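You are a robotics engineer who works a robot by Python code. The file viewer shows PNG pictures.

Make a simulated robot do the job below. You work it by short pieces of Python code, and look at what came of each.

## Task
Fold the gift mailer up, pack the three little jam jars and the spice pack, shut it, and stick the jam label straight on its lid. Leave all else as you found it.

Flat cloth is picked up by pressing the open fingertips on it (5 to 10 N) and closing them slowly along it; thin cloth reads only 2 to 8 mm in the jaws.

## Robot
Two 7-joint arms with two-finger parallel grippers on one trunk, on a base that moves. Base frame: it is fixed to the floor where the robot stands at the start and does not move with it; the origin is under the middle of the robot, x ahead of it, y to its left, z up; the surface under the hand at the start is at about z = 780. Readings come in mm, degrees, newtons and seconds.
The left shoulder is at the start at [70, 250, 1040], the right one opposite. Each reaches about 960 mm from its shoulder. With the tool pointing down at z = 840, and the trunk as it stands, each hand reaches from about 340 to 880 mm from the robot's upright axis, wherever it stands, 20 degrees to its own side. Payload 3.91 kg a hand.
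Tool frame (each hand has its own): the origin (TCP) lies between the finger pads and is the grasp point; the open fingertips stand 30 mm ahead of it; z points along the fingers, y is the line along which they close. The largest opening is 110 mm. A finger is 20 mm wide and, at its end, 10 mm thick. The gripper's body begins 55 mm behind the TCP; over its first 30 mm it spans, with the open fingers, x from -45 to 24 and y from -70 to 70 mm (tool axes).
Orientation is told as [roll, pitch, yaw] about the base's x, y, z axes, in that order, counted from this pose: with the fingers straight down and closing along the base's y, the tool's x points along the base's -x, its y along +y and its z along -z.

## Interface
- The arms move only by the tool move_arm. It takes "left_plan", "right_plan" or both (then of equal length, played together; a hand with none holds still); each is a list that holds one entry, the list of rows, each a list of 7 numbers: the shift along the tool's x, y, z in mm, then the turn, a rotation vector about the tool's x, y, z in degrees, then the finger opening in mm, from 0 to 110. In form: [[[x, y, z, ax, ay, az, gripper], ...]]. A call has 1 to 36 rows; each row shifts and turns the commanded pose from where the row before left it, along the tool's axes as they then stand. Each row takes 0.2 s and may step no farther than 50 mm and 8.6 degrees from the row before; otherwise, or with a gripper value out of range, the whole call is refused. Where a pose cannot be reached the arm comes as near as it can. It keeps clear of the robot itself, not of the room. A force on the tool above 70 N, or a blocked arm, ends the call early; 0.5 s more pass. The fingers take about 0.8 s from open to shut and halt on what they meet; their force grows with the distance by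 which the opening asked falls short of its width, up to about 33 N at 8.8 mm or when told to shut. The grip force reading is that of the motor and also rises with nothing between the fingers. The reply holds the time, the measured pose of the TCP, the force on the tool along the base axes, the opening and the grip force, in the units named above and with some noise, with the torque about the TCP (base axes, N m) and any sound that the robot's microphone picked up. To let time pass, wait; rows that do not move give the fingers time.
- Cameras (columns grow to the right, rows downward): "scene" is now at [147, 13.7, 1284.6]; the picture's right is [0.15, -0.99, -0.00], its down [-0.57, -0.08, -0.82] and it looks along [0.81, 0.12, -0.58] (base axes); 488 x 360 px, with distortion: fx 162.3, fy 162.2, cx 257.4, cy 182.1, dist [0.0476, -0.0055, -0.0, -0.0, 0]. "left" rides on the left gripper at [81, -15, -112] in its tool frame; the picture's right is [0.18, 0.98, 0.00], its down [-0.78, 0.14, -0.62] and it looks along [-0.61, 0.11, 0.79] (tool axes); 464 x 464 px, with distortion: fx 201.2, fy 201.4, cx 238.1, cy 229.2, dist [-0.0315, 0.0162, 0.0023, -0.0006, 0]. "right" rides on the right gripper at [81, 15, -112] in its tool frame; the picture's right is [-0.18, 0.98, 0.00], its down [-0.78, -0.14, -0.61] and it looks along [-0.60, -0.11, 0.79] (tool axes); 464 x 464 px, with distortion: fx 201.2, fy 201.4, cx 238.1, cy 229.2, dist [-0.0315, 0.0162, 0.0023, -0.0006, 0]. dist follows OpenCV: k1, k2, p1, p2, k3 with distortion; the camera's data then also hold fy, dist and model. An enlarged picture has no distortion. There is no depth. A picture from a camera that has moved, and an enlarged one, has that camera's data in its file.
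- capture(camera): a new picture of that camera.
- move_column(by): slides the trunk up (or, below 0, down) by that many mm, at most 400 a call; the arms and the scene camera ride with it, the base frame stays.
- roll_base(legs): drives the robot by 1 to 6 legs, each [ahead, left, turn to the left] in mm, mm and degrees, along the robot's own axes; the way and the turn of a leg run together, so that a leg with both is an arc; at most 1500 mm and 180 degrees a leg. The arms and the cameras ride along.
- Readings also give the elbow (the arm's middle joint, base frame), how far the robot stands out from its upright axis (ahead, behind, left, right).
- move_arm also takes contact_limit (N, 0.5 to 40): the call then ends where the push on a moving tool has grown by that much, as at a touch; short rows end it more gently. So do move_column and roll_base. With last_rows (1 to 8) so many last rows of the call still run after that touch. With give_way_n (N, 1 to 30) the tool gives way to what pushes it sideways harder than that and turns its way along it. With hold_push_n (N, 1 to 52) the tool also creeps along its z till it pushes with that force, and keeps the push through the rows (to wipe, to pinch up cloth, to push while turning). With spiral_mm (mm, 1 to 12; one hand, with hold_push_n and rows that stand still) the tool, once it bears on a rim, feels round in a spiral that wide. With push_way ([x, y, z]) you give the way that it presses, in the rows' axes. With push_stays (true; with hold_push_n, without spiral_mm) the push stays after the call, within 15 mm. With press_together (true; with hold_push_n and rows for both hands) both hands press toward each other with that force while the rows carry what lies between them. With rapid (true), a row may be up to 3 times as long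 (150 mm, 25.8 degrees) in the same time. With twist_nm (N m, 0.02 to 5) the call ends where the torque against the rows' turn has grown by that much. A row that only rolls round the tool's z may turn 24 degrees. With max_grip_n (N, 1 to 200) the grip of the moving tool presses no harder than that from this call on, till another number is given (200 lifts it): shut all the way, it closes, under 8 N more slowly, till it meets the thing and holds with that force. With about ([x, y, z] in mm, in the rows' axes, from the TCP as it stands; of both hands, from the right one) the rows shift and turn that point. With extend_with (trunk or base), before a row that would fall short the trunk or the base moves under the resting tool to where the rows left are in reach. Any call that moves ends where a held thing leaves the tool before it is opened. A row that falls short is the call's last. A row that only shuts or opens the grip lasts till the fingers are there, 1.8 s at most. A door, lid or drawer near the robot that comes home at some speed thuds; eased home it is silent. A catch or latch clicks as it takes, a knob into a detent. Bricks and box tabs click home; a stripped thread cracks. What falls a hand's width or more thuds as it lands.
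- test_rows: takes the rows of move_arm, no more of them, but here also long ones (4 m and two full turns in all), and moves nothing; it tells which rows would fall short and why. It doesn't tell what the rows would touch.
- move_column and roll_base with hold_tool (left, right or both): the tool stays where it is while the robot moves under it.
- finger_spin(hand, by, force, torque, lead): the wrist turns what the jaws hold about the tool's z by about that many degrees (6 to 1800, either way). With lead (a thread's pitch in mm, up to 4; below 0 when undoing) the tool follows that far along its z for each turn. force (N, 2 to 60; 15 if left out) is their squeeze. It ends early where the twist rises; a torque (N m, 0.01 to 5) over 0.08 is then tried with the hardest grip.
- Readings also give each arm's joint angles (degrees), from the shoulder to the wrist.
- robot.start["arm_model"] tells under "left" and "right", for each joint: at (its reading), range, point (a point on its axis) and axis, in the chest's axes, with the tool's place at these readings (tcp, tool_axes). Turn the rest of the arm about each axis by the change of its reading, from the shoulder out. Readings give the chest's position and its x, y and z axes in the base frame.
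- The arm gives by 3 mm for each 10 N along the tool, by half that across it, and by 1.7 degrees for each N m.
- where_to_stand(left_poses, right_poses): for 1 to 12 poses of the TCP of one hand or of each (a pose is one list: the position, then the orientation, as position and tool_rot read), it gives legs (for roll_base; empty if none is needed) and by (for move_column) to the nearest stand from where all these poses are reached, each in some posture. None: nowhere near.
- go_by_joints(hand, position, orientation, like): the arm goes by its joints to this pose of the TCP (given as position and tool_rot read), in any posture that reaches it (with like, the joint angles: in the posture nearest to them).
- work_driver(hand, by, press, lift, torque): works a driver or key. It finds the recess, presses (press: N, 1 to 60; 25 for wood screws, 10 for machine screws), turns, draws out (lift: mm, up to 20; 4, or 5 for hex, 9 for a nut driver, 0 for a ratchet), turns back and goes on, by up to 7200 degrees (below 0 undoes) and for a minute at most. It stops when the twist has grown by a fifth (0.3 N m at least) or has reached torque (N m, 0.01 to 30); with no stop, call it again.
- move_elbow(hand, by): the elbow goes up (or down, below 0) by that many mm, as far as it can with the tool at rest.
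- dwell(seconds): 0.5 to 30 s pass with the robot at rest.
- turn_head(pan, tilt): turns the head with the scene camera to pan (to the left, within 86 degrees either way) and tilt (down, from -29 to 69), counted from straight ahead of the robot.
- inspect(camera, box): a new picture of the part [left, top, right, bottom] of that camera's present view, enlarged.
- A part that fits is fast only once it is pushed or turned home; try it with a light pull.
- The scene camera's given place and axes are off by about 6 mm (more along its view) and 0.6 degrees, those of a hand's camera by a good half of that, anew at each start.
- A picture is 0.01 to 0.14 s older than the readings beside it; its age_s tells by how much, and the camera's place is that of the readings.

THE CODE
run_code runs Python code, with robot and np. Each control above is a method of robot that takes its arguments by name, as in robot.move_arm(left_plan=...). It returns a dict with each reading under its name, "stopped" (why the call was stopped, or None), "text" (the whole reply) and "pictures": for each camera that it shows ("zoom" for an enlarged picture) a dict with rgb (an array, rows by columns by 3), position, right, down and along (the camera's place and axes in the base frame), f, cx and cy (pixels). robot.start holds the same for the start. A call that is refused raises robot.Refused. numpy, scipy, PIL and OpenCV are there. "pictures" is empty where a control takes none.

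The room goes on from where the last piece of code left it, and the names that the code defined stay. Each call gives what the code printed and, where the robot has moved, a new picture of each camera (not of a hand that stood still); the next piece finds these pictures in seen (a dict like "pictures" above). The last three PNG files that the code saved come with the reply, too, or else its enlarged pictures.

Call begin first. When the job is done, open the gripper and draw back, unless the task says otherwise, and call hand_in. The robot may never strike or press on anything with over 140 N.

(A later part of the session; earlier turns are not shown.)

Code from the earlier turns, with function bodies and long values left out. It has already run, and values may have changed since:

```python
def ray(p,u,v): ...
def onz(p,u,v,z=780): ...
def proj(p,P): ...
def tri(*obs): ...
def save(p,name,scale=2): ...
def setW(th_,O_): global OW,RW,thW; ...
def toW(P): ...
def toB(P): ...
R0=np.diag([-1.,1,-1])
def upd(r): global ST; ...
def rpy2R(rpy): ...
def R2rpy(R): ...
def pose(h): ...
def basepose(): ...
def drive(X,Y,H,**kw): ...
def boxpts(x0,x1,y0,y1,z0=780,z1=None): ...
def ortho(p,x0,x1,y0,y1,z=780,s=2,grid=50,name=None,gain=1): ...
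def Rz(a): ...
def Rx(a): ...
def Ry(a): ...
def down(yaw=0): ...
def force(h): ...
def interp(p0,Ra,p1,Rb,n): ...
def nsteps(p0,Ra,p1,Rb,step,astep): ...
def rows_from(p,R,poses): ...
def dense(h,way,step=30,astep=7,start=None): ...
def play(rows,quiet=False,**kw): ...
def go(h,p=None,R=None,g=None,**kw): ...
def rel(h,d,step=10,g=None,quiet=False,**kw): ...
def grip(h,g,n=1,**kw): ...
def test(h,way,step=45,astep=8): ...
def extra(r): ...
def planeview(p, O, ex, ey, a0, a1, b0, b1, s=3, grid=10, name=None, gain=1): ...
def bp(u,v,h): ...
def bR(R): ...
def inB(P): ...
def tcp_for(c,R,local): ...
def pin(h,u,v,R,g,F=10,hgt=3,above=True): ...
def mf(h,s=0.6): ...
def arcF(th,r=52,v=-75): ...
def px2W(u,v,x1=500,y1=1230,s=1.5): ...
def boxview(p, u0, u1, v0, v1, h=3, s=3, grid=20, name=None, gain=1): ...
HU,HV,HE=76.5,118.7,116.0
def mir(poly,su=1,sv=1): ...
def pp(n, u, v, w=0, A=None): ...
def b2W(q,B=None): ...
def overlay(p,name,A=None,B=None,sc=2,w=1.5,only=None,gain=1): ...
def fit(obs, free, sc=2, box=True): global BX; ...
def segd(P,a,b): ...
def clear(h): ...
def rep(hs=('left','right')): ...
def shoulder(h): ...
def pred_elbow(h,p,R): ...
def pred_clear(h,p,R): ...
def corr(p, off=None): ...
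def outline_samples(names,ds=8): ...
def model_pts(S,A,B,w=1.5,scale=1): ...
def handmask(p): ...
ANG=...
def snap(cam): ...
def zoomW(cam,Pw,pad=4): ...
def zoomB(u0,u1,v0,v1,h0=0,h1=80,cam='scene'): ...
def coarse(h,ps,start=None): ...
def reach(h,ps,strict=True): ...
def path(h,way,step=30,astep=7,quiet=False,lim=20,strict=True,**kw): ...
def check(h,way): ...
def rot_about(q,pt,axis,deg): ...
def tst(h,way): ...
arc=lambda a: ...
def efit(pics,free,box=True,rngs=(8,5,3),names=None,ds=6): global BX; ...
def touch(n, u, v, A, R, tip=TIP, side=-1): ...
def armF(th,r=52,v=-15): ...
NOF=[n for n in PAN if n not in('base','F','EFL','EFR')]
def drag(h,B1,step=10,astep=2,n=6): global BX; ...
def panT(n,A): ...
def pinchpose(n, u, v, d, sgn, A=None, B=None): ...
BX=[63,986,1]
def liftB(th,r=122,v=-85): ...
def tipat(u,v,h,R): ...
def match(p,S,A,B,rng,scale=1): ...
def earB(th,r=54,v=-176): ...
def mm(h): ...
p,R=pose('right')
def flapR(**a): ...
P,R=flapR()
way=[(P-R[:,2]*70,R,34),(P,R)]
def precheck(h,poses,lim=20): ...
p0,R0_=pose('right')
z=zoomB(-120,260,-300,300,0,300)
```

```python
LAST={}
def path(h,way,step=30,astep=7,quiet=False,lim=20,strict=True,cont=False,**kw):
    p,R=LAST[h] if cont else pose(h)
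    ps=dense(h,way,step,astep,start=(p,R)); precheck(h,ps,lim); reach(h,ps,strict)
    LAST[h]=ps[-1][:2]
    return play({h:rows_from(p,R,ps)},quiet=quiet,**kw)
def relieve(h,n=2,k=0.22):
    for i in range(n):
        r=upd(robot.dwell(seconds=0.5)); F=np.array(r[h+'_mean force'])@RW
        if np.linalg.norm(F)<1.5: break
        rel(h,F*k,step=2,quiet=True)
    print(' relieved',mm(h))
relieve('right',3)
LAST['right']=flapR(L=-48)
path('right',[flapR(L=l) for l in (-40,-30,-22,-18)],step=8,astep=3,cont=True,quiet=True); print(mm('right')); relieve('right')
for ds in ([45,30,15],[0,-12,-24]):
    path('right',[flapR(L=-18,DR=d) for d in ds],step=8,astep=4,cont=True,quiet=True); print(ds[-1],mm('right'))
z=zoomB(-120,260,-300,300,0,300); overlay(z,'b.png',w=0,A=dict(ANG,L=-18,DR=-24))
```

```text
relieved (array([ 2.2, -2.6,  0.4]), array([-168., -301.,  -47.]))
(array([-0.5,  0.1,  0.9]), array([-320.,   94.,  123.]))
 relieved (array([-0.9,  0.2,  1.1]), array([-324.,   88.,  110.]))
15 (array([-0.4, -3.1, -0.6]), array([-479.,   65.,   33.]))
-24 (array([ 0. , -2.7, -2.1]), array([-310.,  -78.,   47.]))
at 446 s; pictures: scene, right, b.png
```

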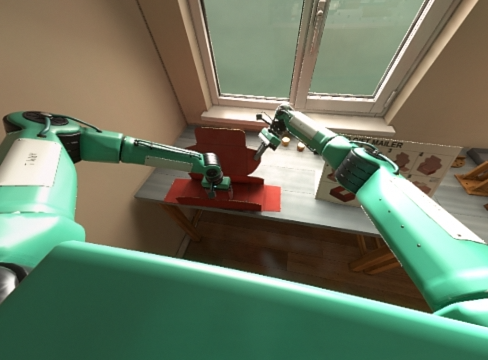

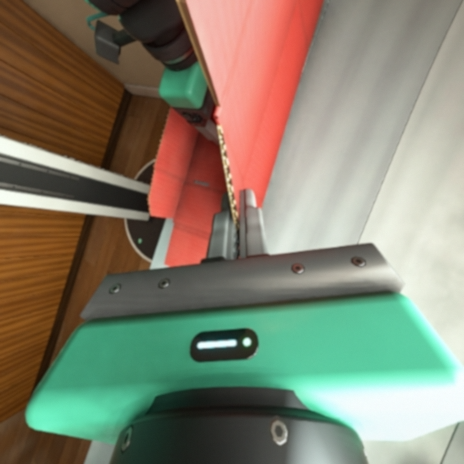

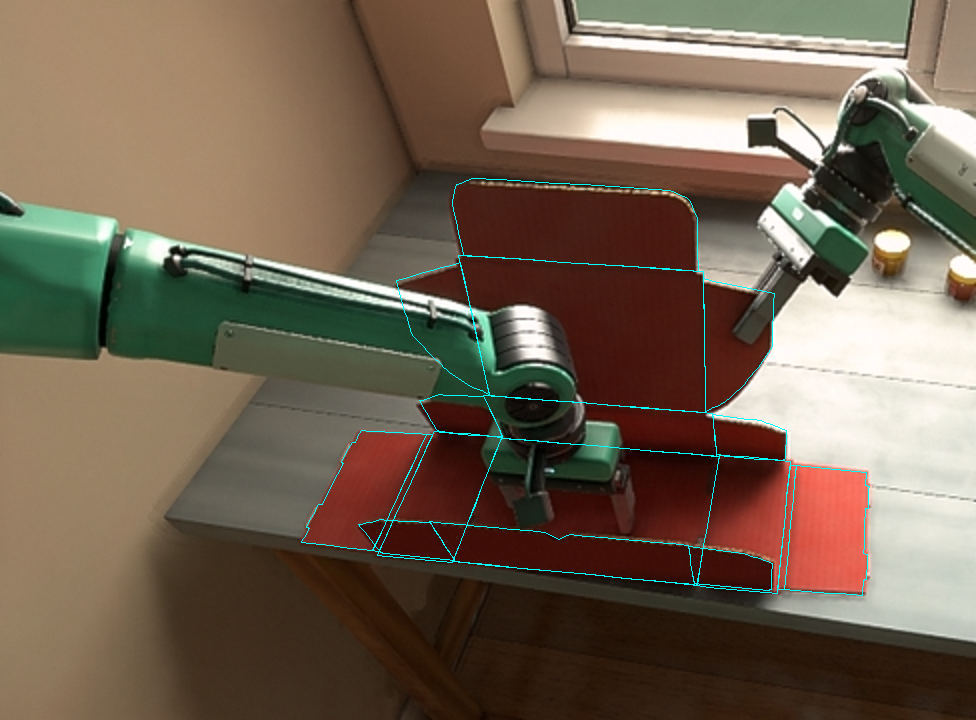

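```python
path('right',[flapR(L=-18,DR=d) for d in (-12,0)],step=8,astep=4,cont=True,quiet=True); print(mm('right'))
grip('right',40,n=3,quiet=True)
p,R=pose('right')
path('right',[(p-R[:,2]*55,R),([110,740,1100],down(-60))],step=15)
ANG.update(L=-18,DR=0)
z=zoomB(-120,200,-300,300,0,300); efit([z],['B','L','DR','DL','T'],names=NOF,rngs=(10,6,4,3)); overlay(z,'b.png',w=0)
overlay(snap('right'),'a.png',w=0)
```

```text
(array([-0.7,  0.8, -4. ]), array([-131.,   -4.,   -7.]))
 right: p [ 110.1  741.7 1099.2] rpy [ -0.1   0.4 -60.1] F [ 0.3 -0.2  0.4] open 40.2 gf 0.1 elbow [ -20.  392. 1267.]
efit n [173] res 0.28 BX [ 60.3 990.    4.3] {'B': 92.5, 'L': -28.6, 'DR': 6.3, 'DL': 0.2, 'T': 5.6}
at 455 s; pictures: scene, right, b.png, a.png
```

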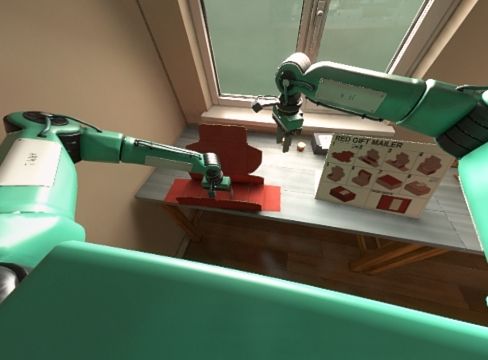

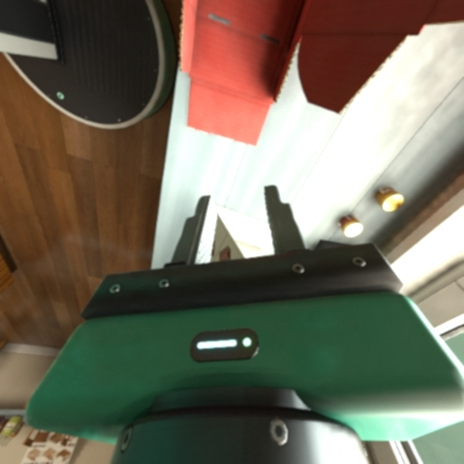

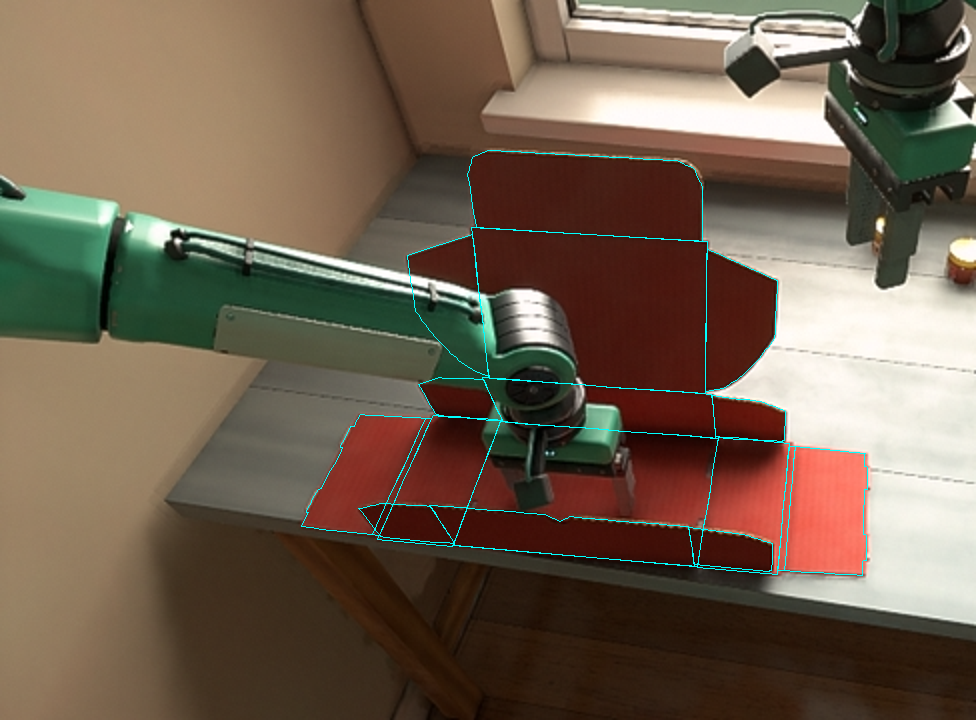

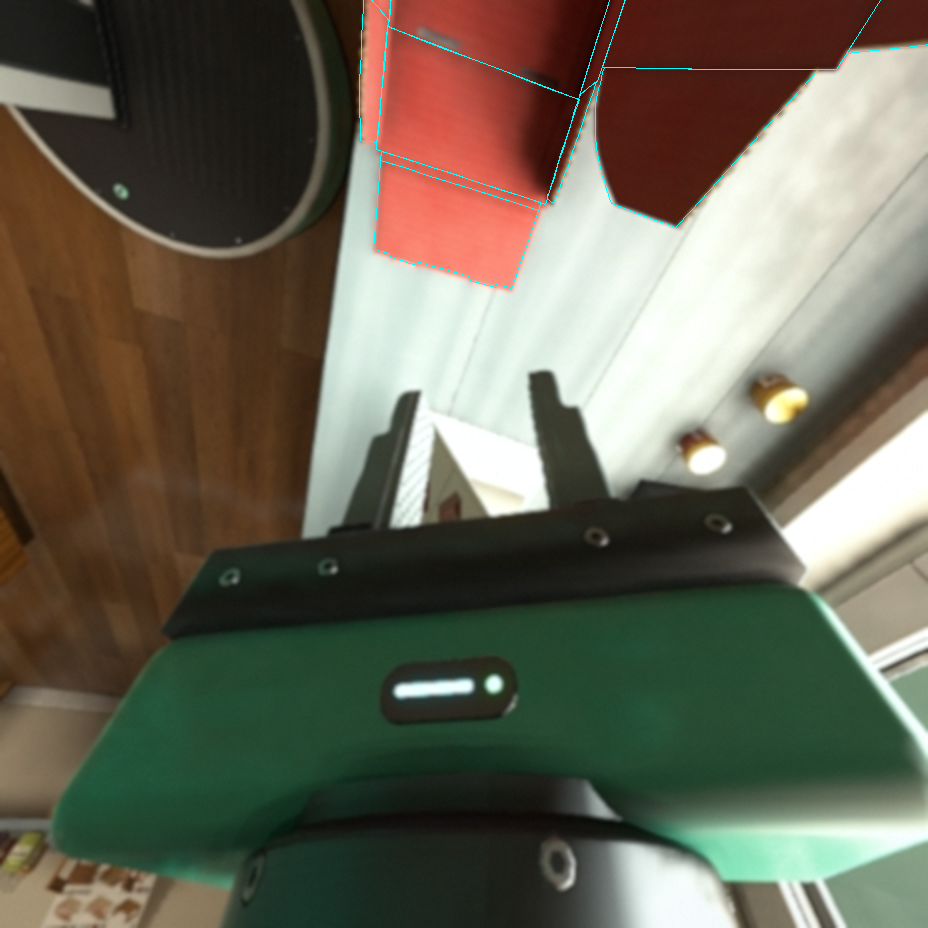

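```python
ANG['T']=0; ANG['L']=-26.5
Re=bR(Rz(-8)@Rx(52)@R0)
def earpush(n,th,R,d=56,r=28):
    su=1 if n[1]=='B' else -1; sv=1 if n[2]=='L' else -1
    return (touch(n,su*(76.5+r),sv*(HE+d),dict(ANG,**{n:th}),R),R)
p1=earpush('EBR',-12,Re)[0]
pa=p1+Rz(BX[2])@np.array([0,-45,15])
way=[([90,760,1020],bR(Rz(-25)@Rx(30)@R0),0),(pa+[-20,0,100],Re),(pa,Re),(p1,Re)]
check('right',way+[earpush('EBR',t,Re) for t in range(0,125,10)])
for t in (-12,30,60,90,122): print(t,inB(earpush('EBR',t,Re)[0]+Re[:,2]*30))
```

```text
right card 14 wall 627 reach 659 ok
-12 [  98.5 -167.7   35.1]
30 [  57.6 -170.2   23.9]
60 [  35.8 -152.    20.8]
90 [  22.7 -124.2   20.1]
122 [ 18.  -92.2  20.5]
at 455 s; pictures: scene
```

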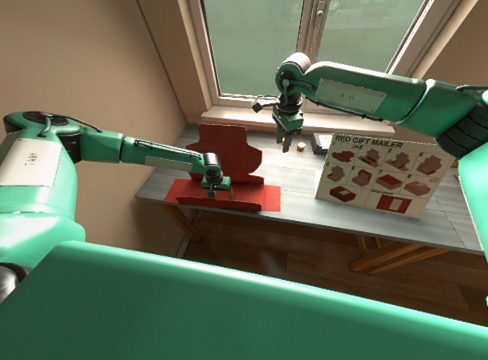

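```python
Re=bR(Rz(-5)@Rx(46)@R0); Rs=Rz(-5)@Rx(35)@R0
p1=earpush('EBR',-12,Re,r=30)[0]
way=[([90,760,1020],bR(Rz(-25)@Rx(25)@R0),0),tipat(85,-205,130,Rs),tipat(98,-200,45,Rs),(p1,Re)]
check('right',way+[earpush('EBR',t,Re) for t in range(0,125,10)])
path('right',way[:2],step=20,quiet=True); path('right',way[2:],step=10)
path('right',[earpush('EBR',t,Re,r=32) for t in range(0,91,10)],step=7,quiet=True); print(mf('right'))
path('right',[earpush('EBR',t,Re,r=32) for t in (100,110,122)],step=5,quiet=True,cont=True); print(mf('right'))
z=zoomB(-120,120,-290,0,0,120); overlay(z,'a.png',w=0,A=dict(ANG,EBR=122))
path('right',[earpush('EBR',t,Re,r=32) for t in (110,100,90,80,70)],step=6,quiet=True,cont=True)
p,R=pose('right'); path('right',[(p+Rz(BX[2])@[-5,-35,30],R),tipat(0,-215,130,Rs)],step=12,quiet=True)
ANG['EBR']=85
z=zoomB(-120,120,-290,0,0,120); overlay(z,'b.png',w=0); overlay(snap('right'),'c.png',w=0)
```

```text
right card 53 wall 622 reach 663 ok
 right: p [169.1 811.2 838.7] rpy [45.8 -0.3 -0.9] F [-0.1  0.5  0.3] open 0.0 gf 24.6 elbow [ -72.  392. 1035.]
  !!! clearance card/wall right (56, 685)
[ 0.6 -0.8 -0.3]
[-0.1 -0.8  0.4]
at 474 s; pictures: scene, right, a.png, b.png, c.png
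```

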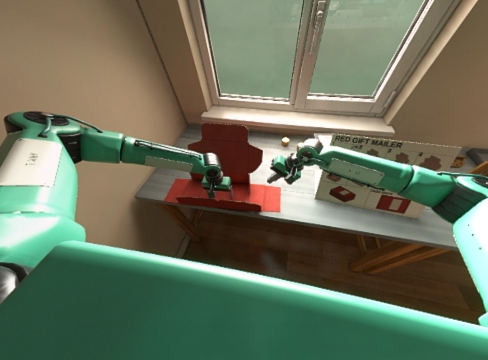

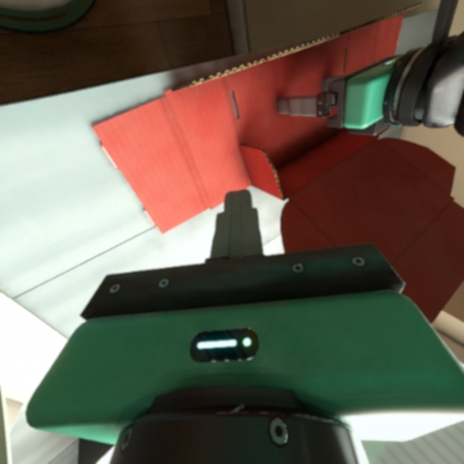

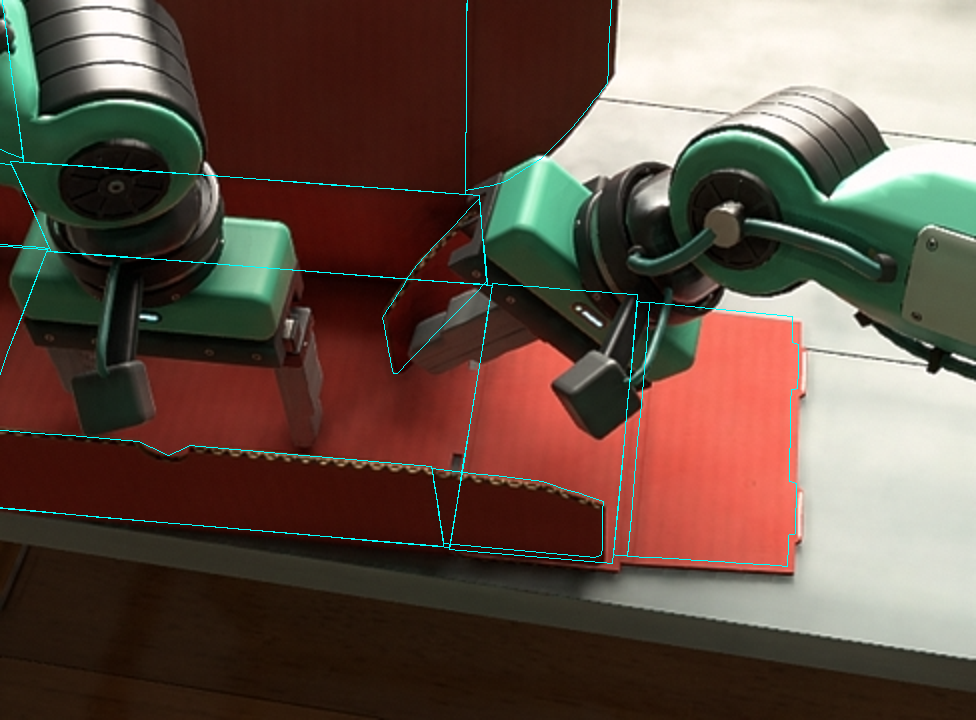

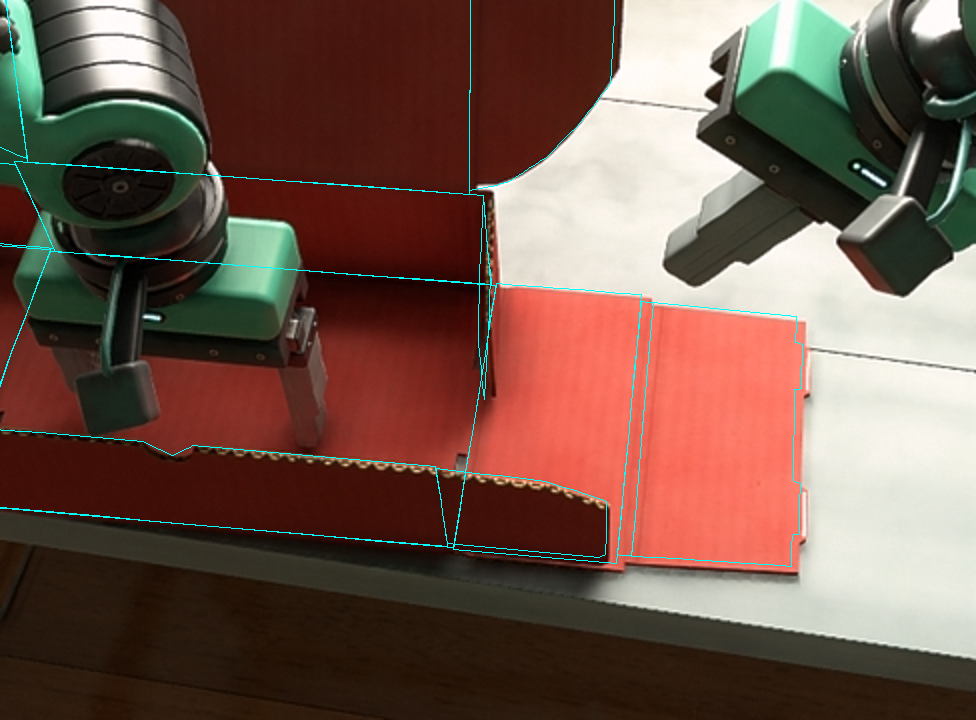

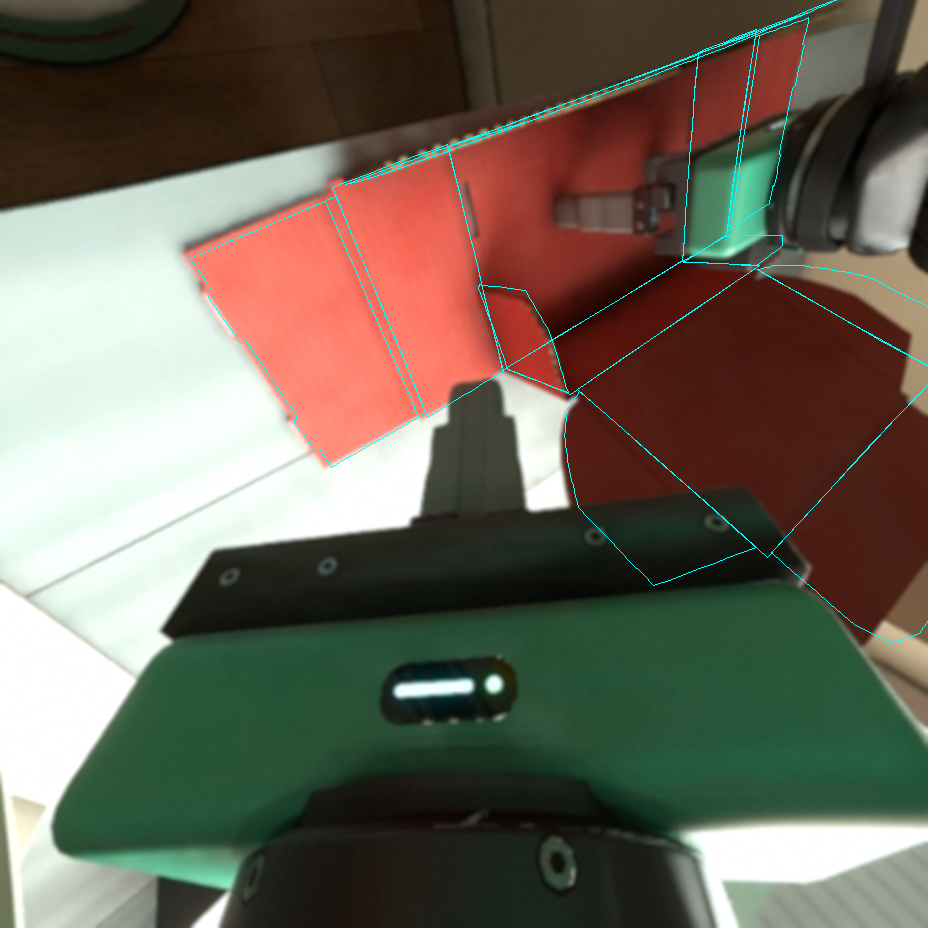

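```python
BX[1]-=1.0
path('right',[tipat(15,-170,60,Rs)]+[earpush('EBR',t,Re,r=32) for t in (75,)],step=12,quiet=True)
path('right',[earpush('EBR',t,Re,r=32) for t in (90,100,110,120,127,120,110,100,90,80,70)],step=6,quiet=True)
p,R=pose('right'); path('right',[(p+Rz(BX[2])@[-5,-35,30],R),tipat(0,-225,110,Rs),tipat(-100,-215,110,Rs)],step=15,quiet=True)
Rg=bR(Rz(0)@Rx(46)@R0)
path('right',[tipat(-100,-200,45,Rs),earpush('EFR',-12,Rg,r=32)],step=10,quiet=True)
path('right',[earpush('EFR',t,Rg,r=32) for t in list(range(0,121,10))+[126]],step=6,quiet=True); print(mf('right'))
path('right',[earpush('EFR',t,Rg,r=32) for t in (115,100,90,80,70)],step=6,quiet=True,cont=True)
p,R=pose('right'); path('right',[(p+Rz(BX[2])@[0,-35,30],R),tipat(-10,-215,140,Rs)],step=12,quiet=True)
ANG['EBR']=88; ANG['EFR']=88
z=zoomB(-120,120,-290,0,0,120); overlay(z,'b.png',w=0); overlay(snap('right'),'c.png',w=0); save(z,'a.png')
```

```text
[ 1.4 -1.   0.9]
at 501 s; pictures: scene, right, b.png, c.png, a.png
```

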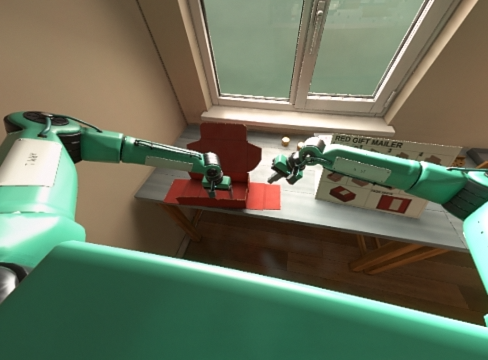

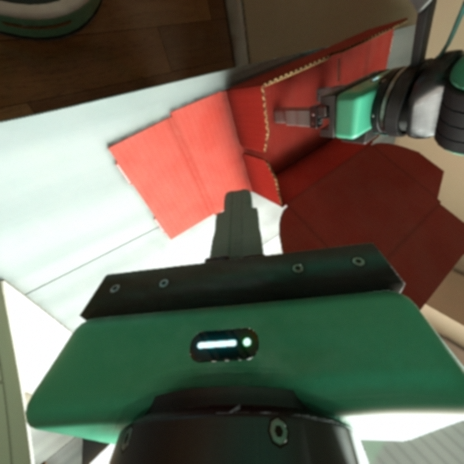

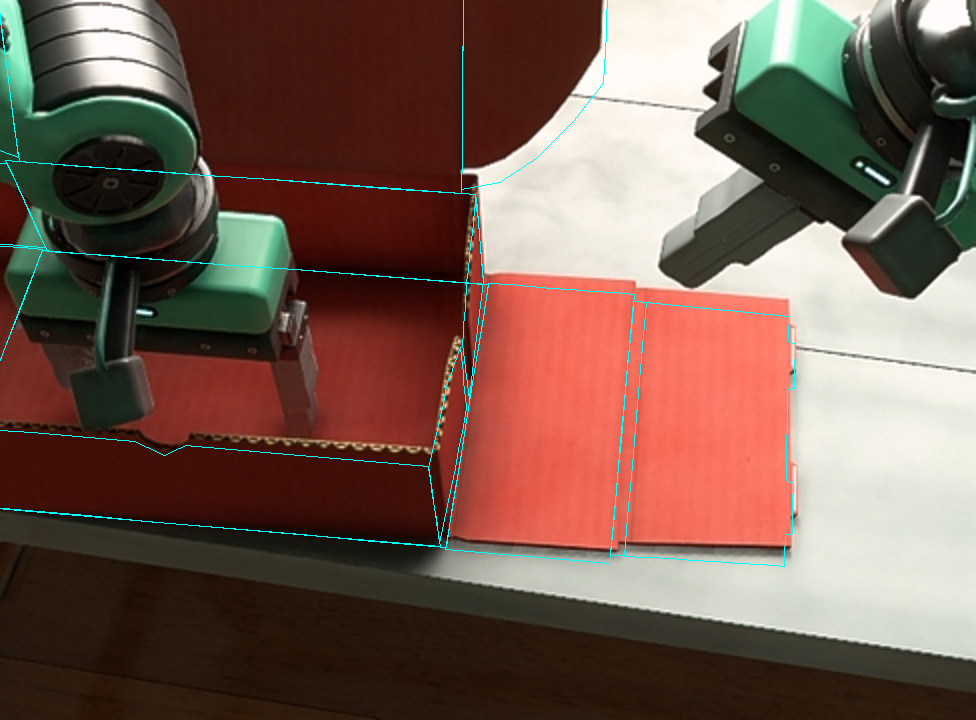

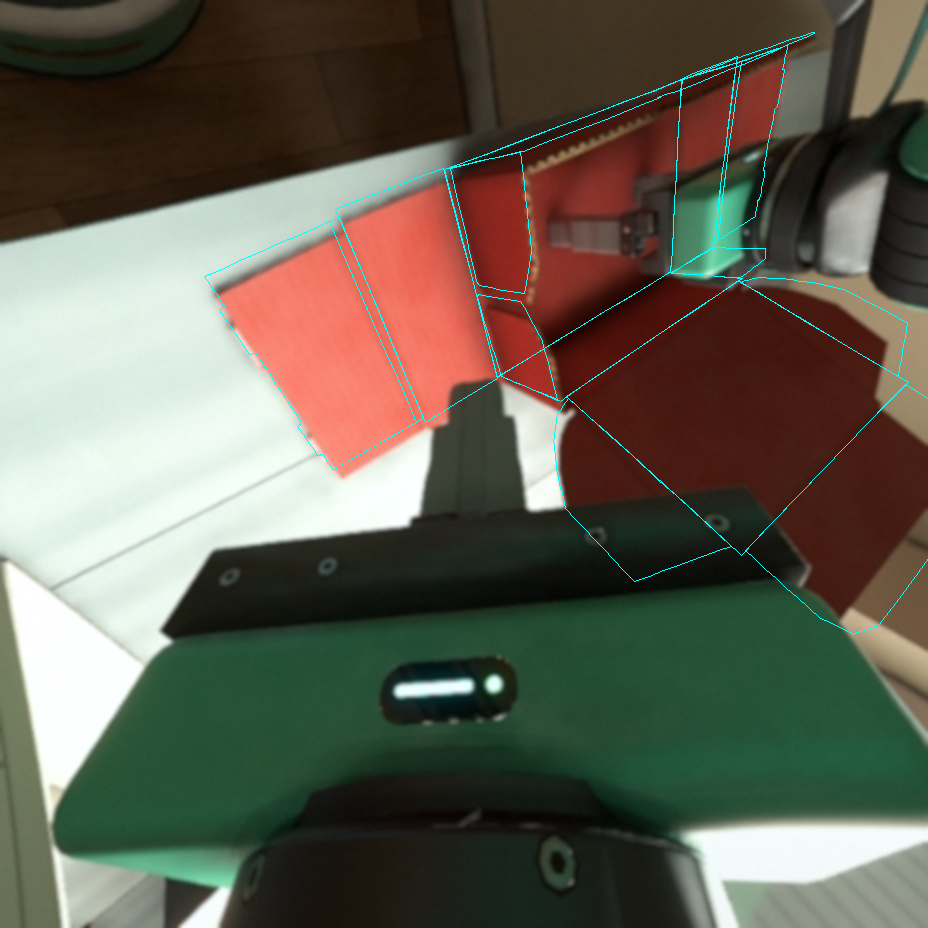

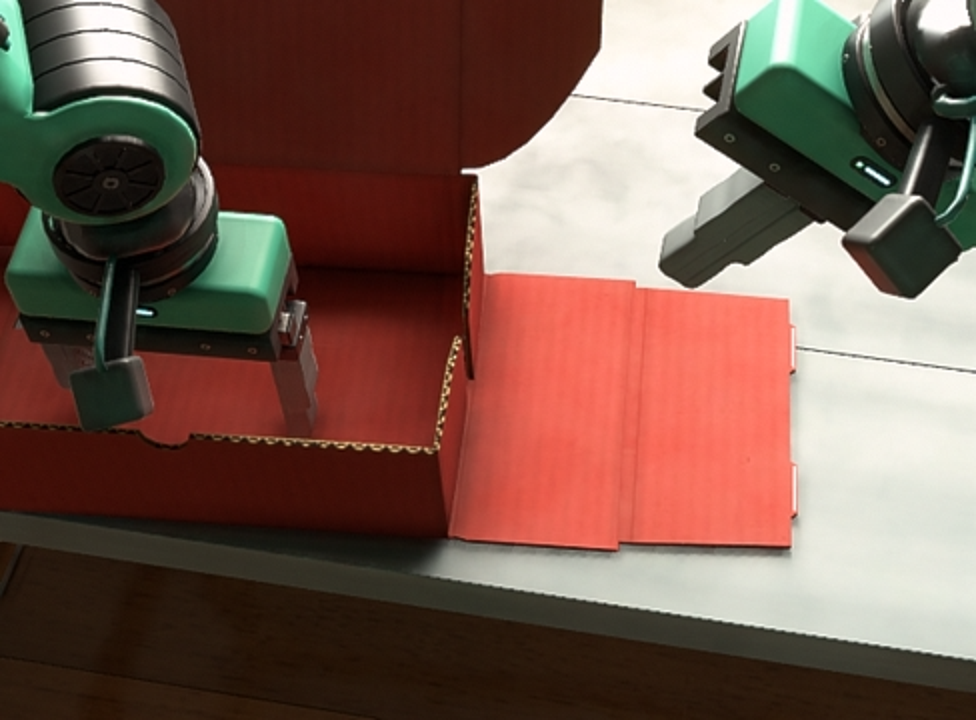

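```python
rep(['left'])
z=zoomB(-120,200,-300,300,0,300); BX[0]+=2; BX[2]+=2.5
NOE=['IL','IR','SL','SR','L','T','DL','DR','EBL']
efit([z],['B','L','DR'],names=NOE,rngs=(8,6,4,3))
go('right',[-10,700,1000],down(0),quiet=True)
rel('left',[0,0,16],step=4,quiet=True)
p,R=pose('left'); print(inB(p))
path('left',[(bp(-58,0,40),bR(R0),90)],step=6,quiet=True)
q=np.array([-65,0,40.]); B1=[26,985,-4]; way=[]
for t in np.linspace(0,1,7):
    B=list(np.array(BX)*(1-t)+np.array(B1)*t); way.append((b2W(q,B),Rz(B[2])@R0))
path('left',way,step=5,astep=1.5)
BX=B1
go('left',bp(-20,0,42),bR(R0),step=8,quiet=True)
z=zoomB(-120,200,-300,300,0,300)
efit([z],['B','L','DR'],names=NOE,rngs=(10,6,4,3)); overlay(z,'a.png',w=0)
ortho(z,-100,140,680,1000,z=780,s=3,grid=20,name='b.png')
```

```text
left: p [ 44.9 997.2 813.2] rpy [ 0.  -0.4  4.3] F [ 3.2  4.7 23.6] open 90.4 gf 0.5 elbow [-127. 1260. 1205.]
efit n [158] res 0.3 BX [ 63.3 990.8   5.6] {'B': 86.5, 'L': -28.1, 'DR': 6.1}
[-21.9   9.2  39.8]
 left: p [-39.8 989.  820.3] rpy [ 0.2 -0.2 -3.8] F [ 0.4 -0.5 -0.2] open 90.1 gf 0.2 elbow [-152. 1284. 1208.]
  !!! clearance card/wall left (415, 58)
efit n [174] res 0.3 BX [ 23.5 991.   -2.3] {'B': 87.4, 'L': -30.2, 'DR': 3.5}
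at 510 s; pictures: scene, right, left, a.png, b.png
```

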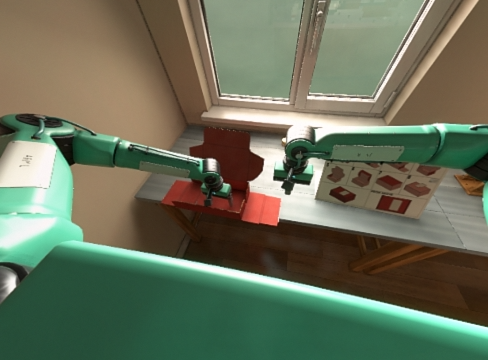

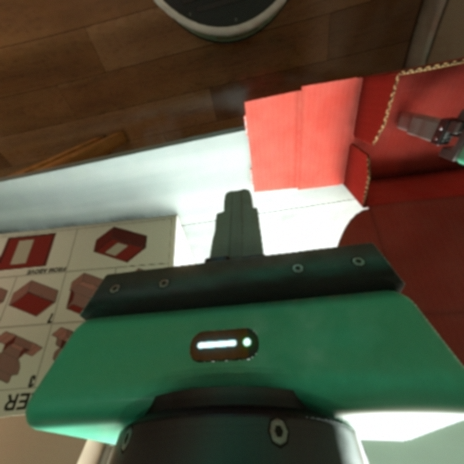

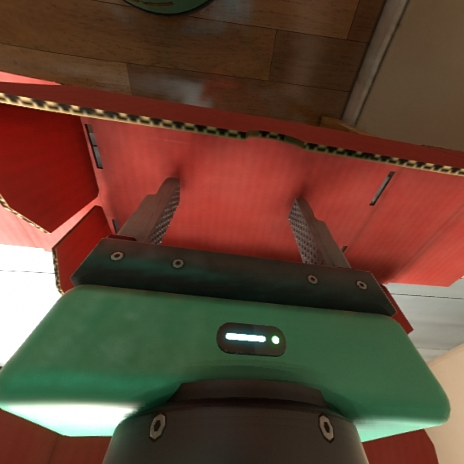

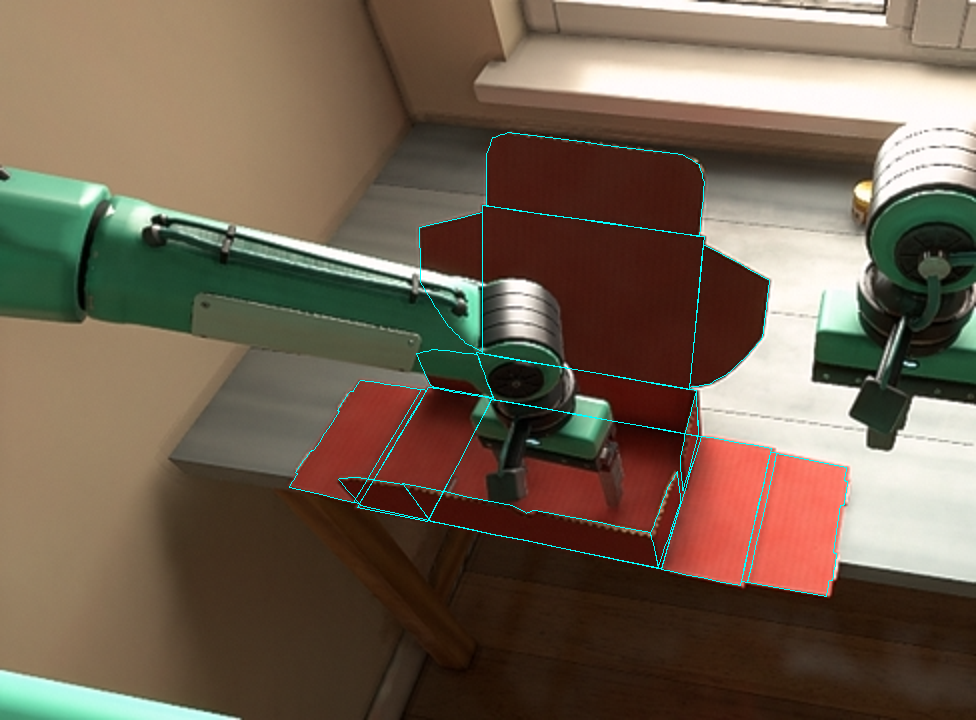

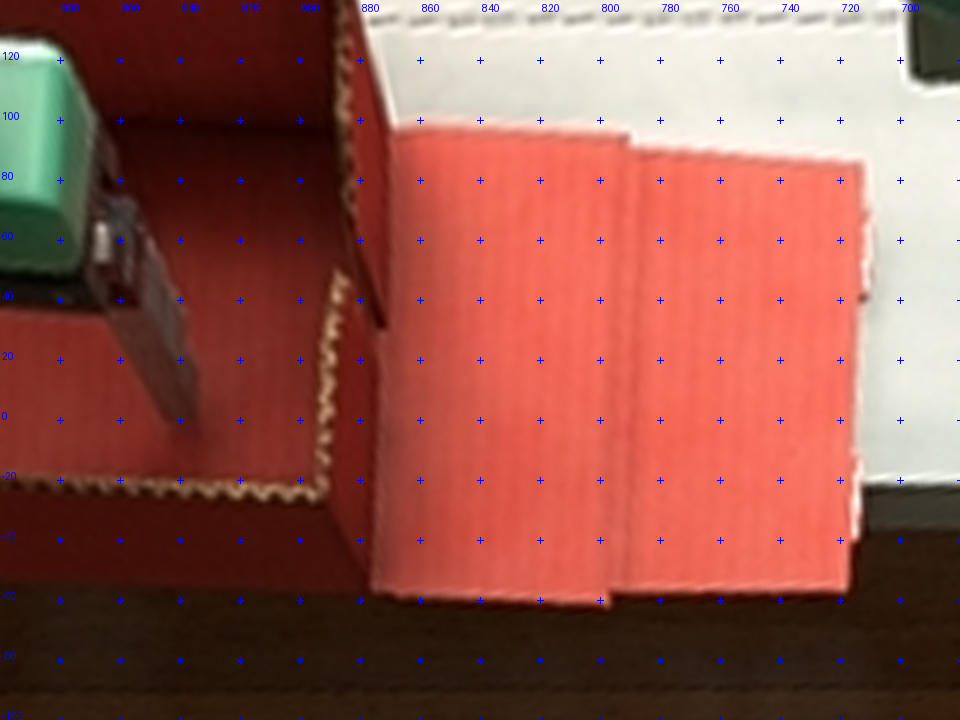

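```python
go('left',bp(0,60,45),bR(R0),70,step=10,quiet=True)
pin('left',0,60,R0,70,F=28,above=False)
Rs=Rx(40)@R0
def sidept(pol,rad,u,sv=-1):  # about the side crease
    a=np.radians(pol); return (u,sv*(HV+rad*np.cos(a)),1.5+rad*np.sin(a))
def cornerat(q,R,loc): return (b2W(q)-bR(R)@np.array(loc,float),bR(R))
UP=[0,9,30]
way=[cornerat((-60,-300,110),Rs,UP),cornerat((-60,-290,-22),Rs,UP),cornerat((-60,-257,-24),Rs,UP)]
arc=[cornerat(sidept(a,138,-60+min(max(a-10,0),40)),Rs,UP) for a in range(-5,100,5)]
check('right',way+arc)
path('right',way[:1],quiet=True); path('right',way[1:2],step=12,contact_limit=4); path('right',way[2:],step=6)
save(snap('right'),'a.png'); z=zoomB(-120,120,-330,0,-40,120); save(z,'b.png')
```

```text
>> stopped in row 4 (left hand): the force on the tool changed by as much as was asked; the commanded pose now lies on the row's line, as far along as the tool got
  STOP: stopped in row 4 (left hand): the force on the tool changed by as much as was asked; the commanded pose now lies on the row's line, as far along as the tool got
 left: p [  26.5 1051.1  812.5] rpy [-0.1 -0.3 -2.1] F [-5.5  2.6 28.2] open 70.3 gf 0.2 elbow [-165. 1296. 1209.]
  !!! clearance card/wall left (457, 46)
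right card 119 wall 623 reach 499 ok
 right: p [-47.1 677.5 775.6] rpy [39.9  0.1 -2.2] F [ 0.3  0.4 -0.4] open 0.0 gf 25.1 elbow [-153.  226. 1058.]
 right: p [-48.5 709.2 773.6] rpy [40.  -0.3 -2.2] F [ 0.8 -1.5 -0.6] open 0.0 gf 24.9 elbow [-142.  249. 1041.]
at 525 s; pictures: scene, right, left, a.png, b.png
```

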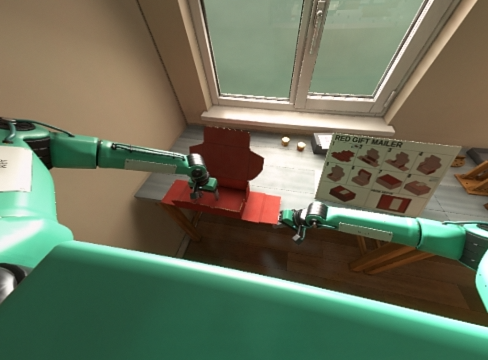

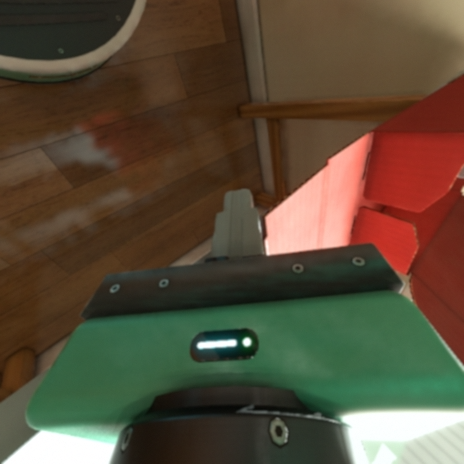

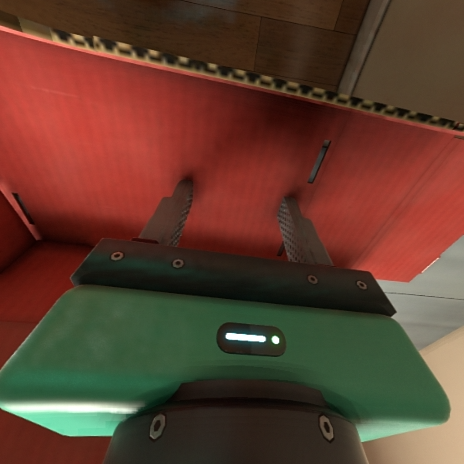

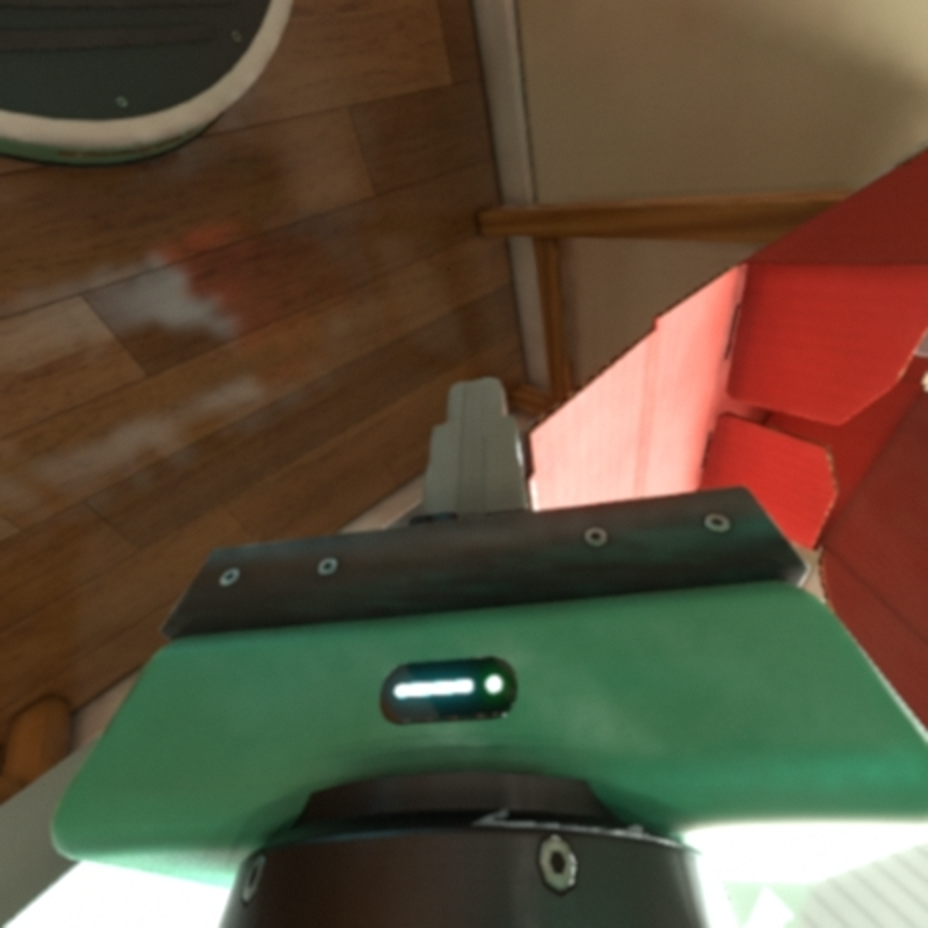

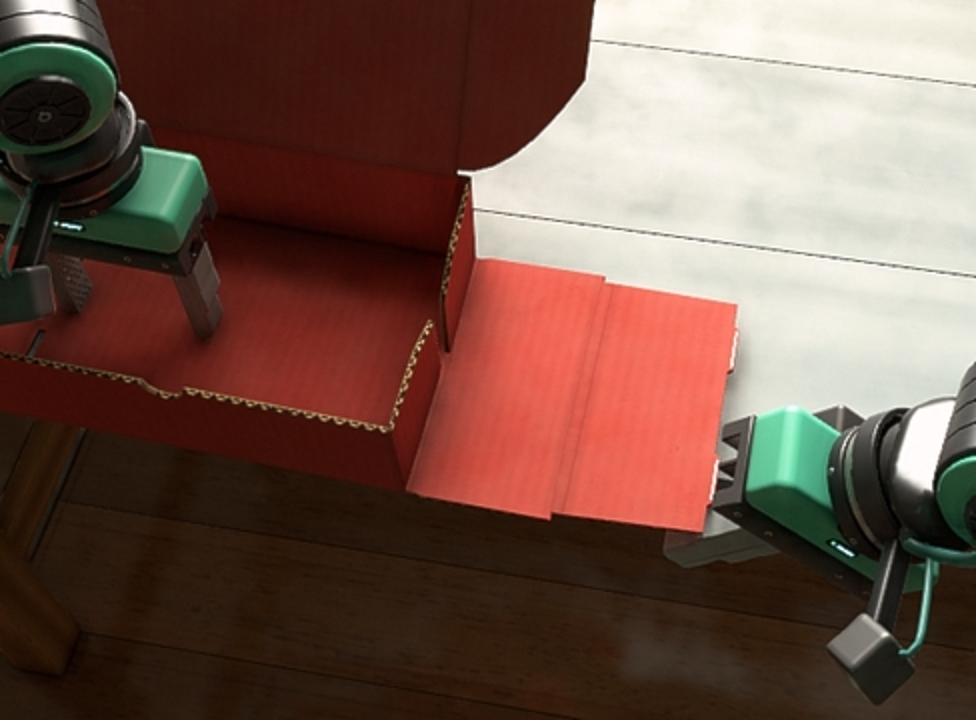

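```python
def arcS(a,rad=138): return cornerat(sidept(a,rad,-60+min(max(a-15,0),50)),Rs,UP)
for a_ in ([-5,0,5,10,15,20],[25,30,35,40,45],[50,55,60,65,70]):
    path('right',[arcS(a,np.interp(a,[20,70],[138,130])) for a in a_],step=7,quiet=True,cont=True); print(a_[-1],mf('right'))
save(snap('right'),'a.png'); z=zoomB(-120,120,-330,0,0,170); overlay(z,'b.png',w=0,A=dict(ANG,SR=58,PR=12,IR=12))
```

```text
20 [-2.5 -1.7  0.1]
45 [-0.3 -1.4 -0. ]
70 [-0.2 -0.8  0.1]
at 534 s; pictures: scene, right, a.png, b.png
```

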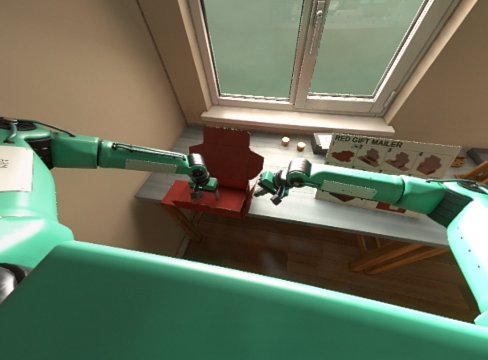

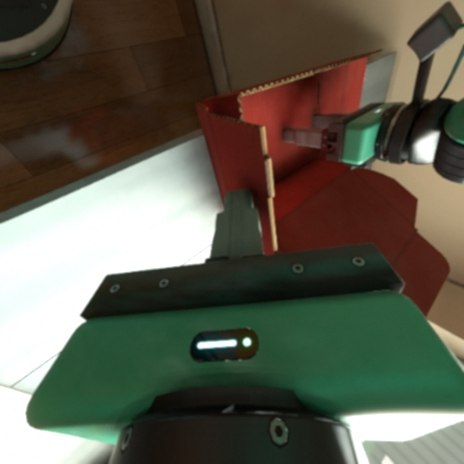

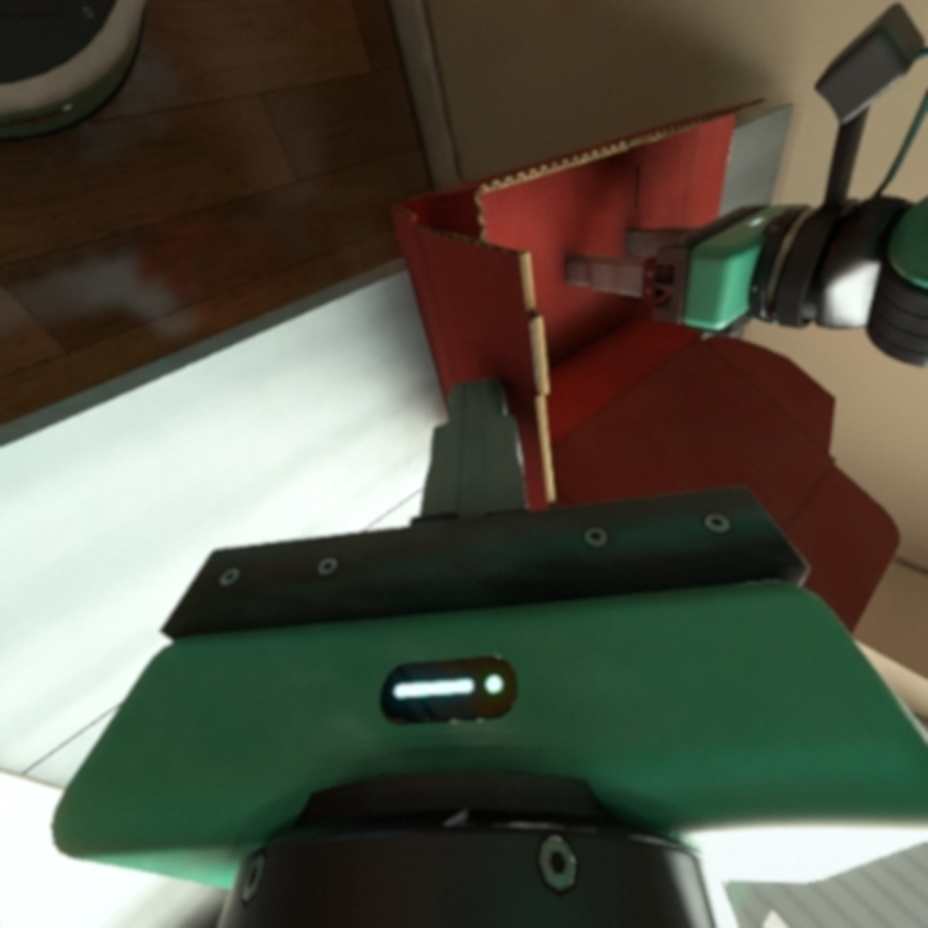

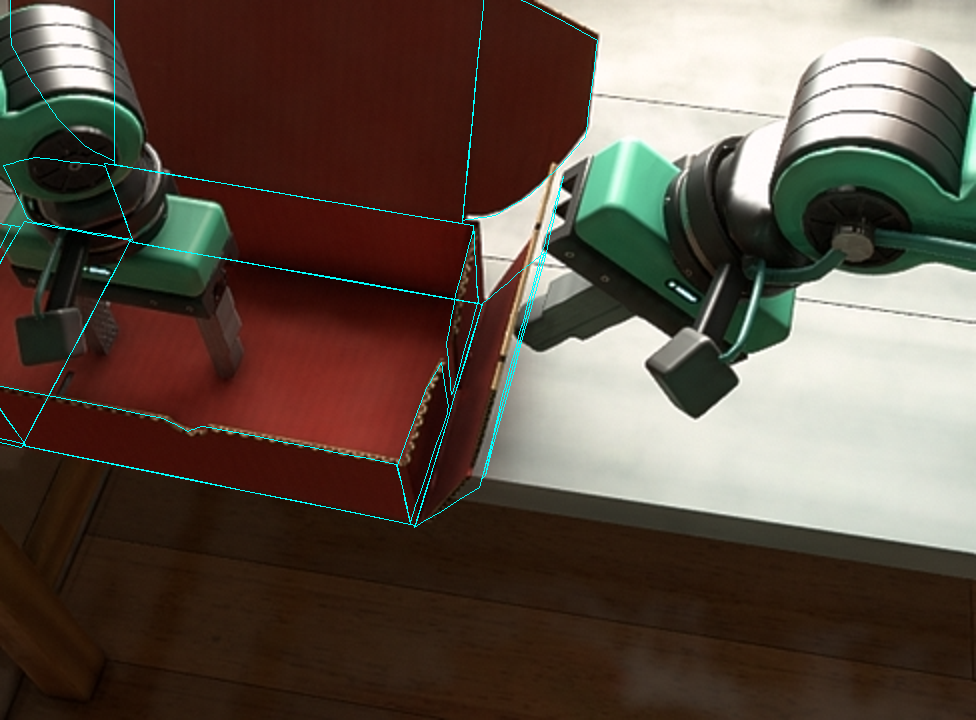

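```python
def innerR(al,g,R,r=48,u=-5): return (touch('IR',u,-(200.7+r),dict(ANG,SR=al,PR=g/2,IR=g/2),bR(R)),bR(R))
path('right',[innerR(a,26,Rs) for a in (68,75,82,90)],step=6,quiet=True,cont=True); print(mf('right'))
path('right',[innerR(90,g,Rs) for g in (35,45,55,65)],step=5,quiet=True,cont=True); print(mf('right'))
save(snap('right'),'a.png'); z=zoomB(-120,120,-230,30,0,170); overlay(z,'b.png',w=0,A=dict(ANG,SR=90,PR=32,IR=32)); save(z,'c.png')
```

```text
[ 0.8 -2.1 -0.1]
[ 1.  -2.6  1.1]
at 540 s; pictures: scene, right, a.png, b.png, c.png
```

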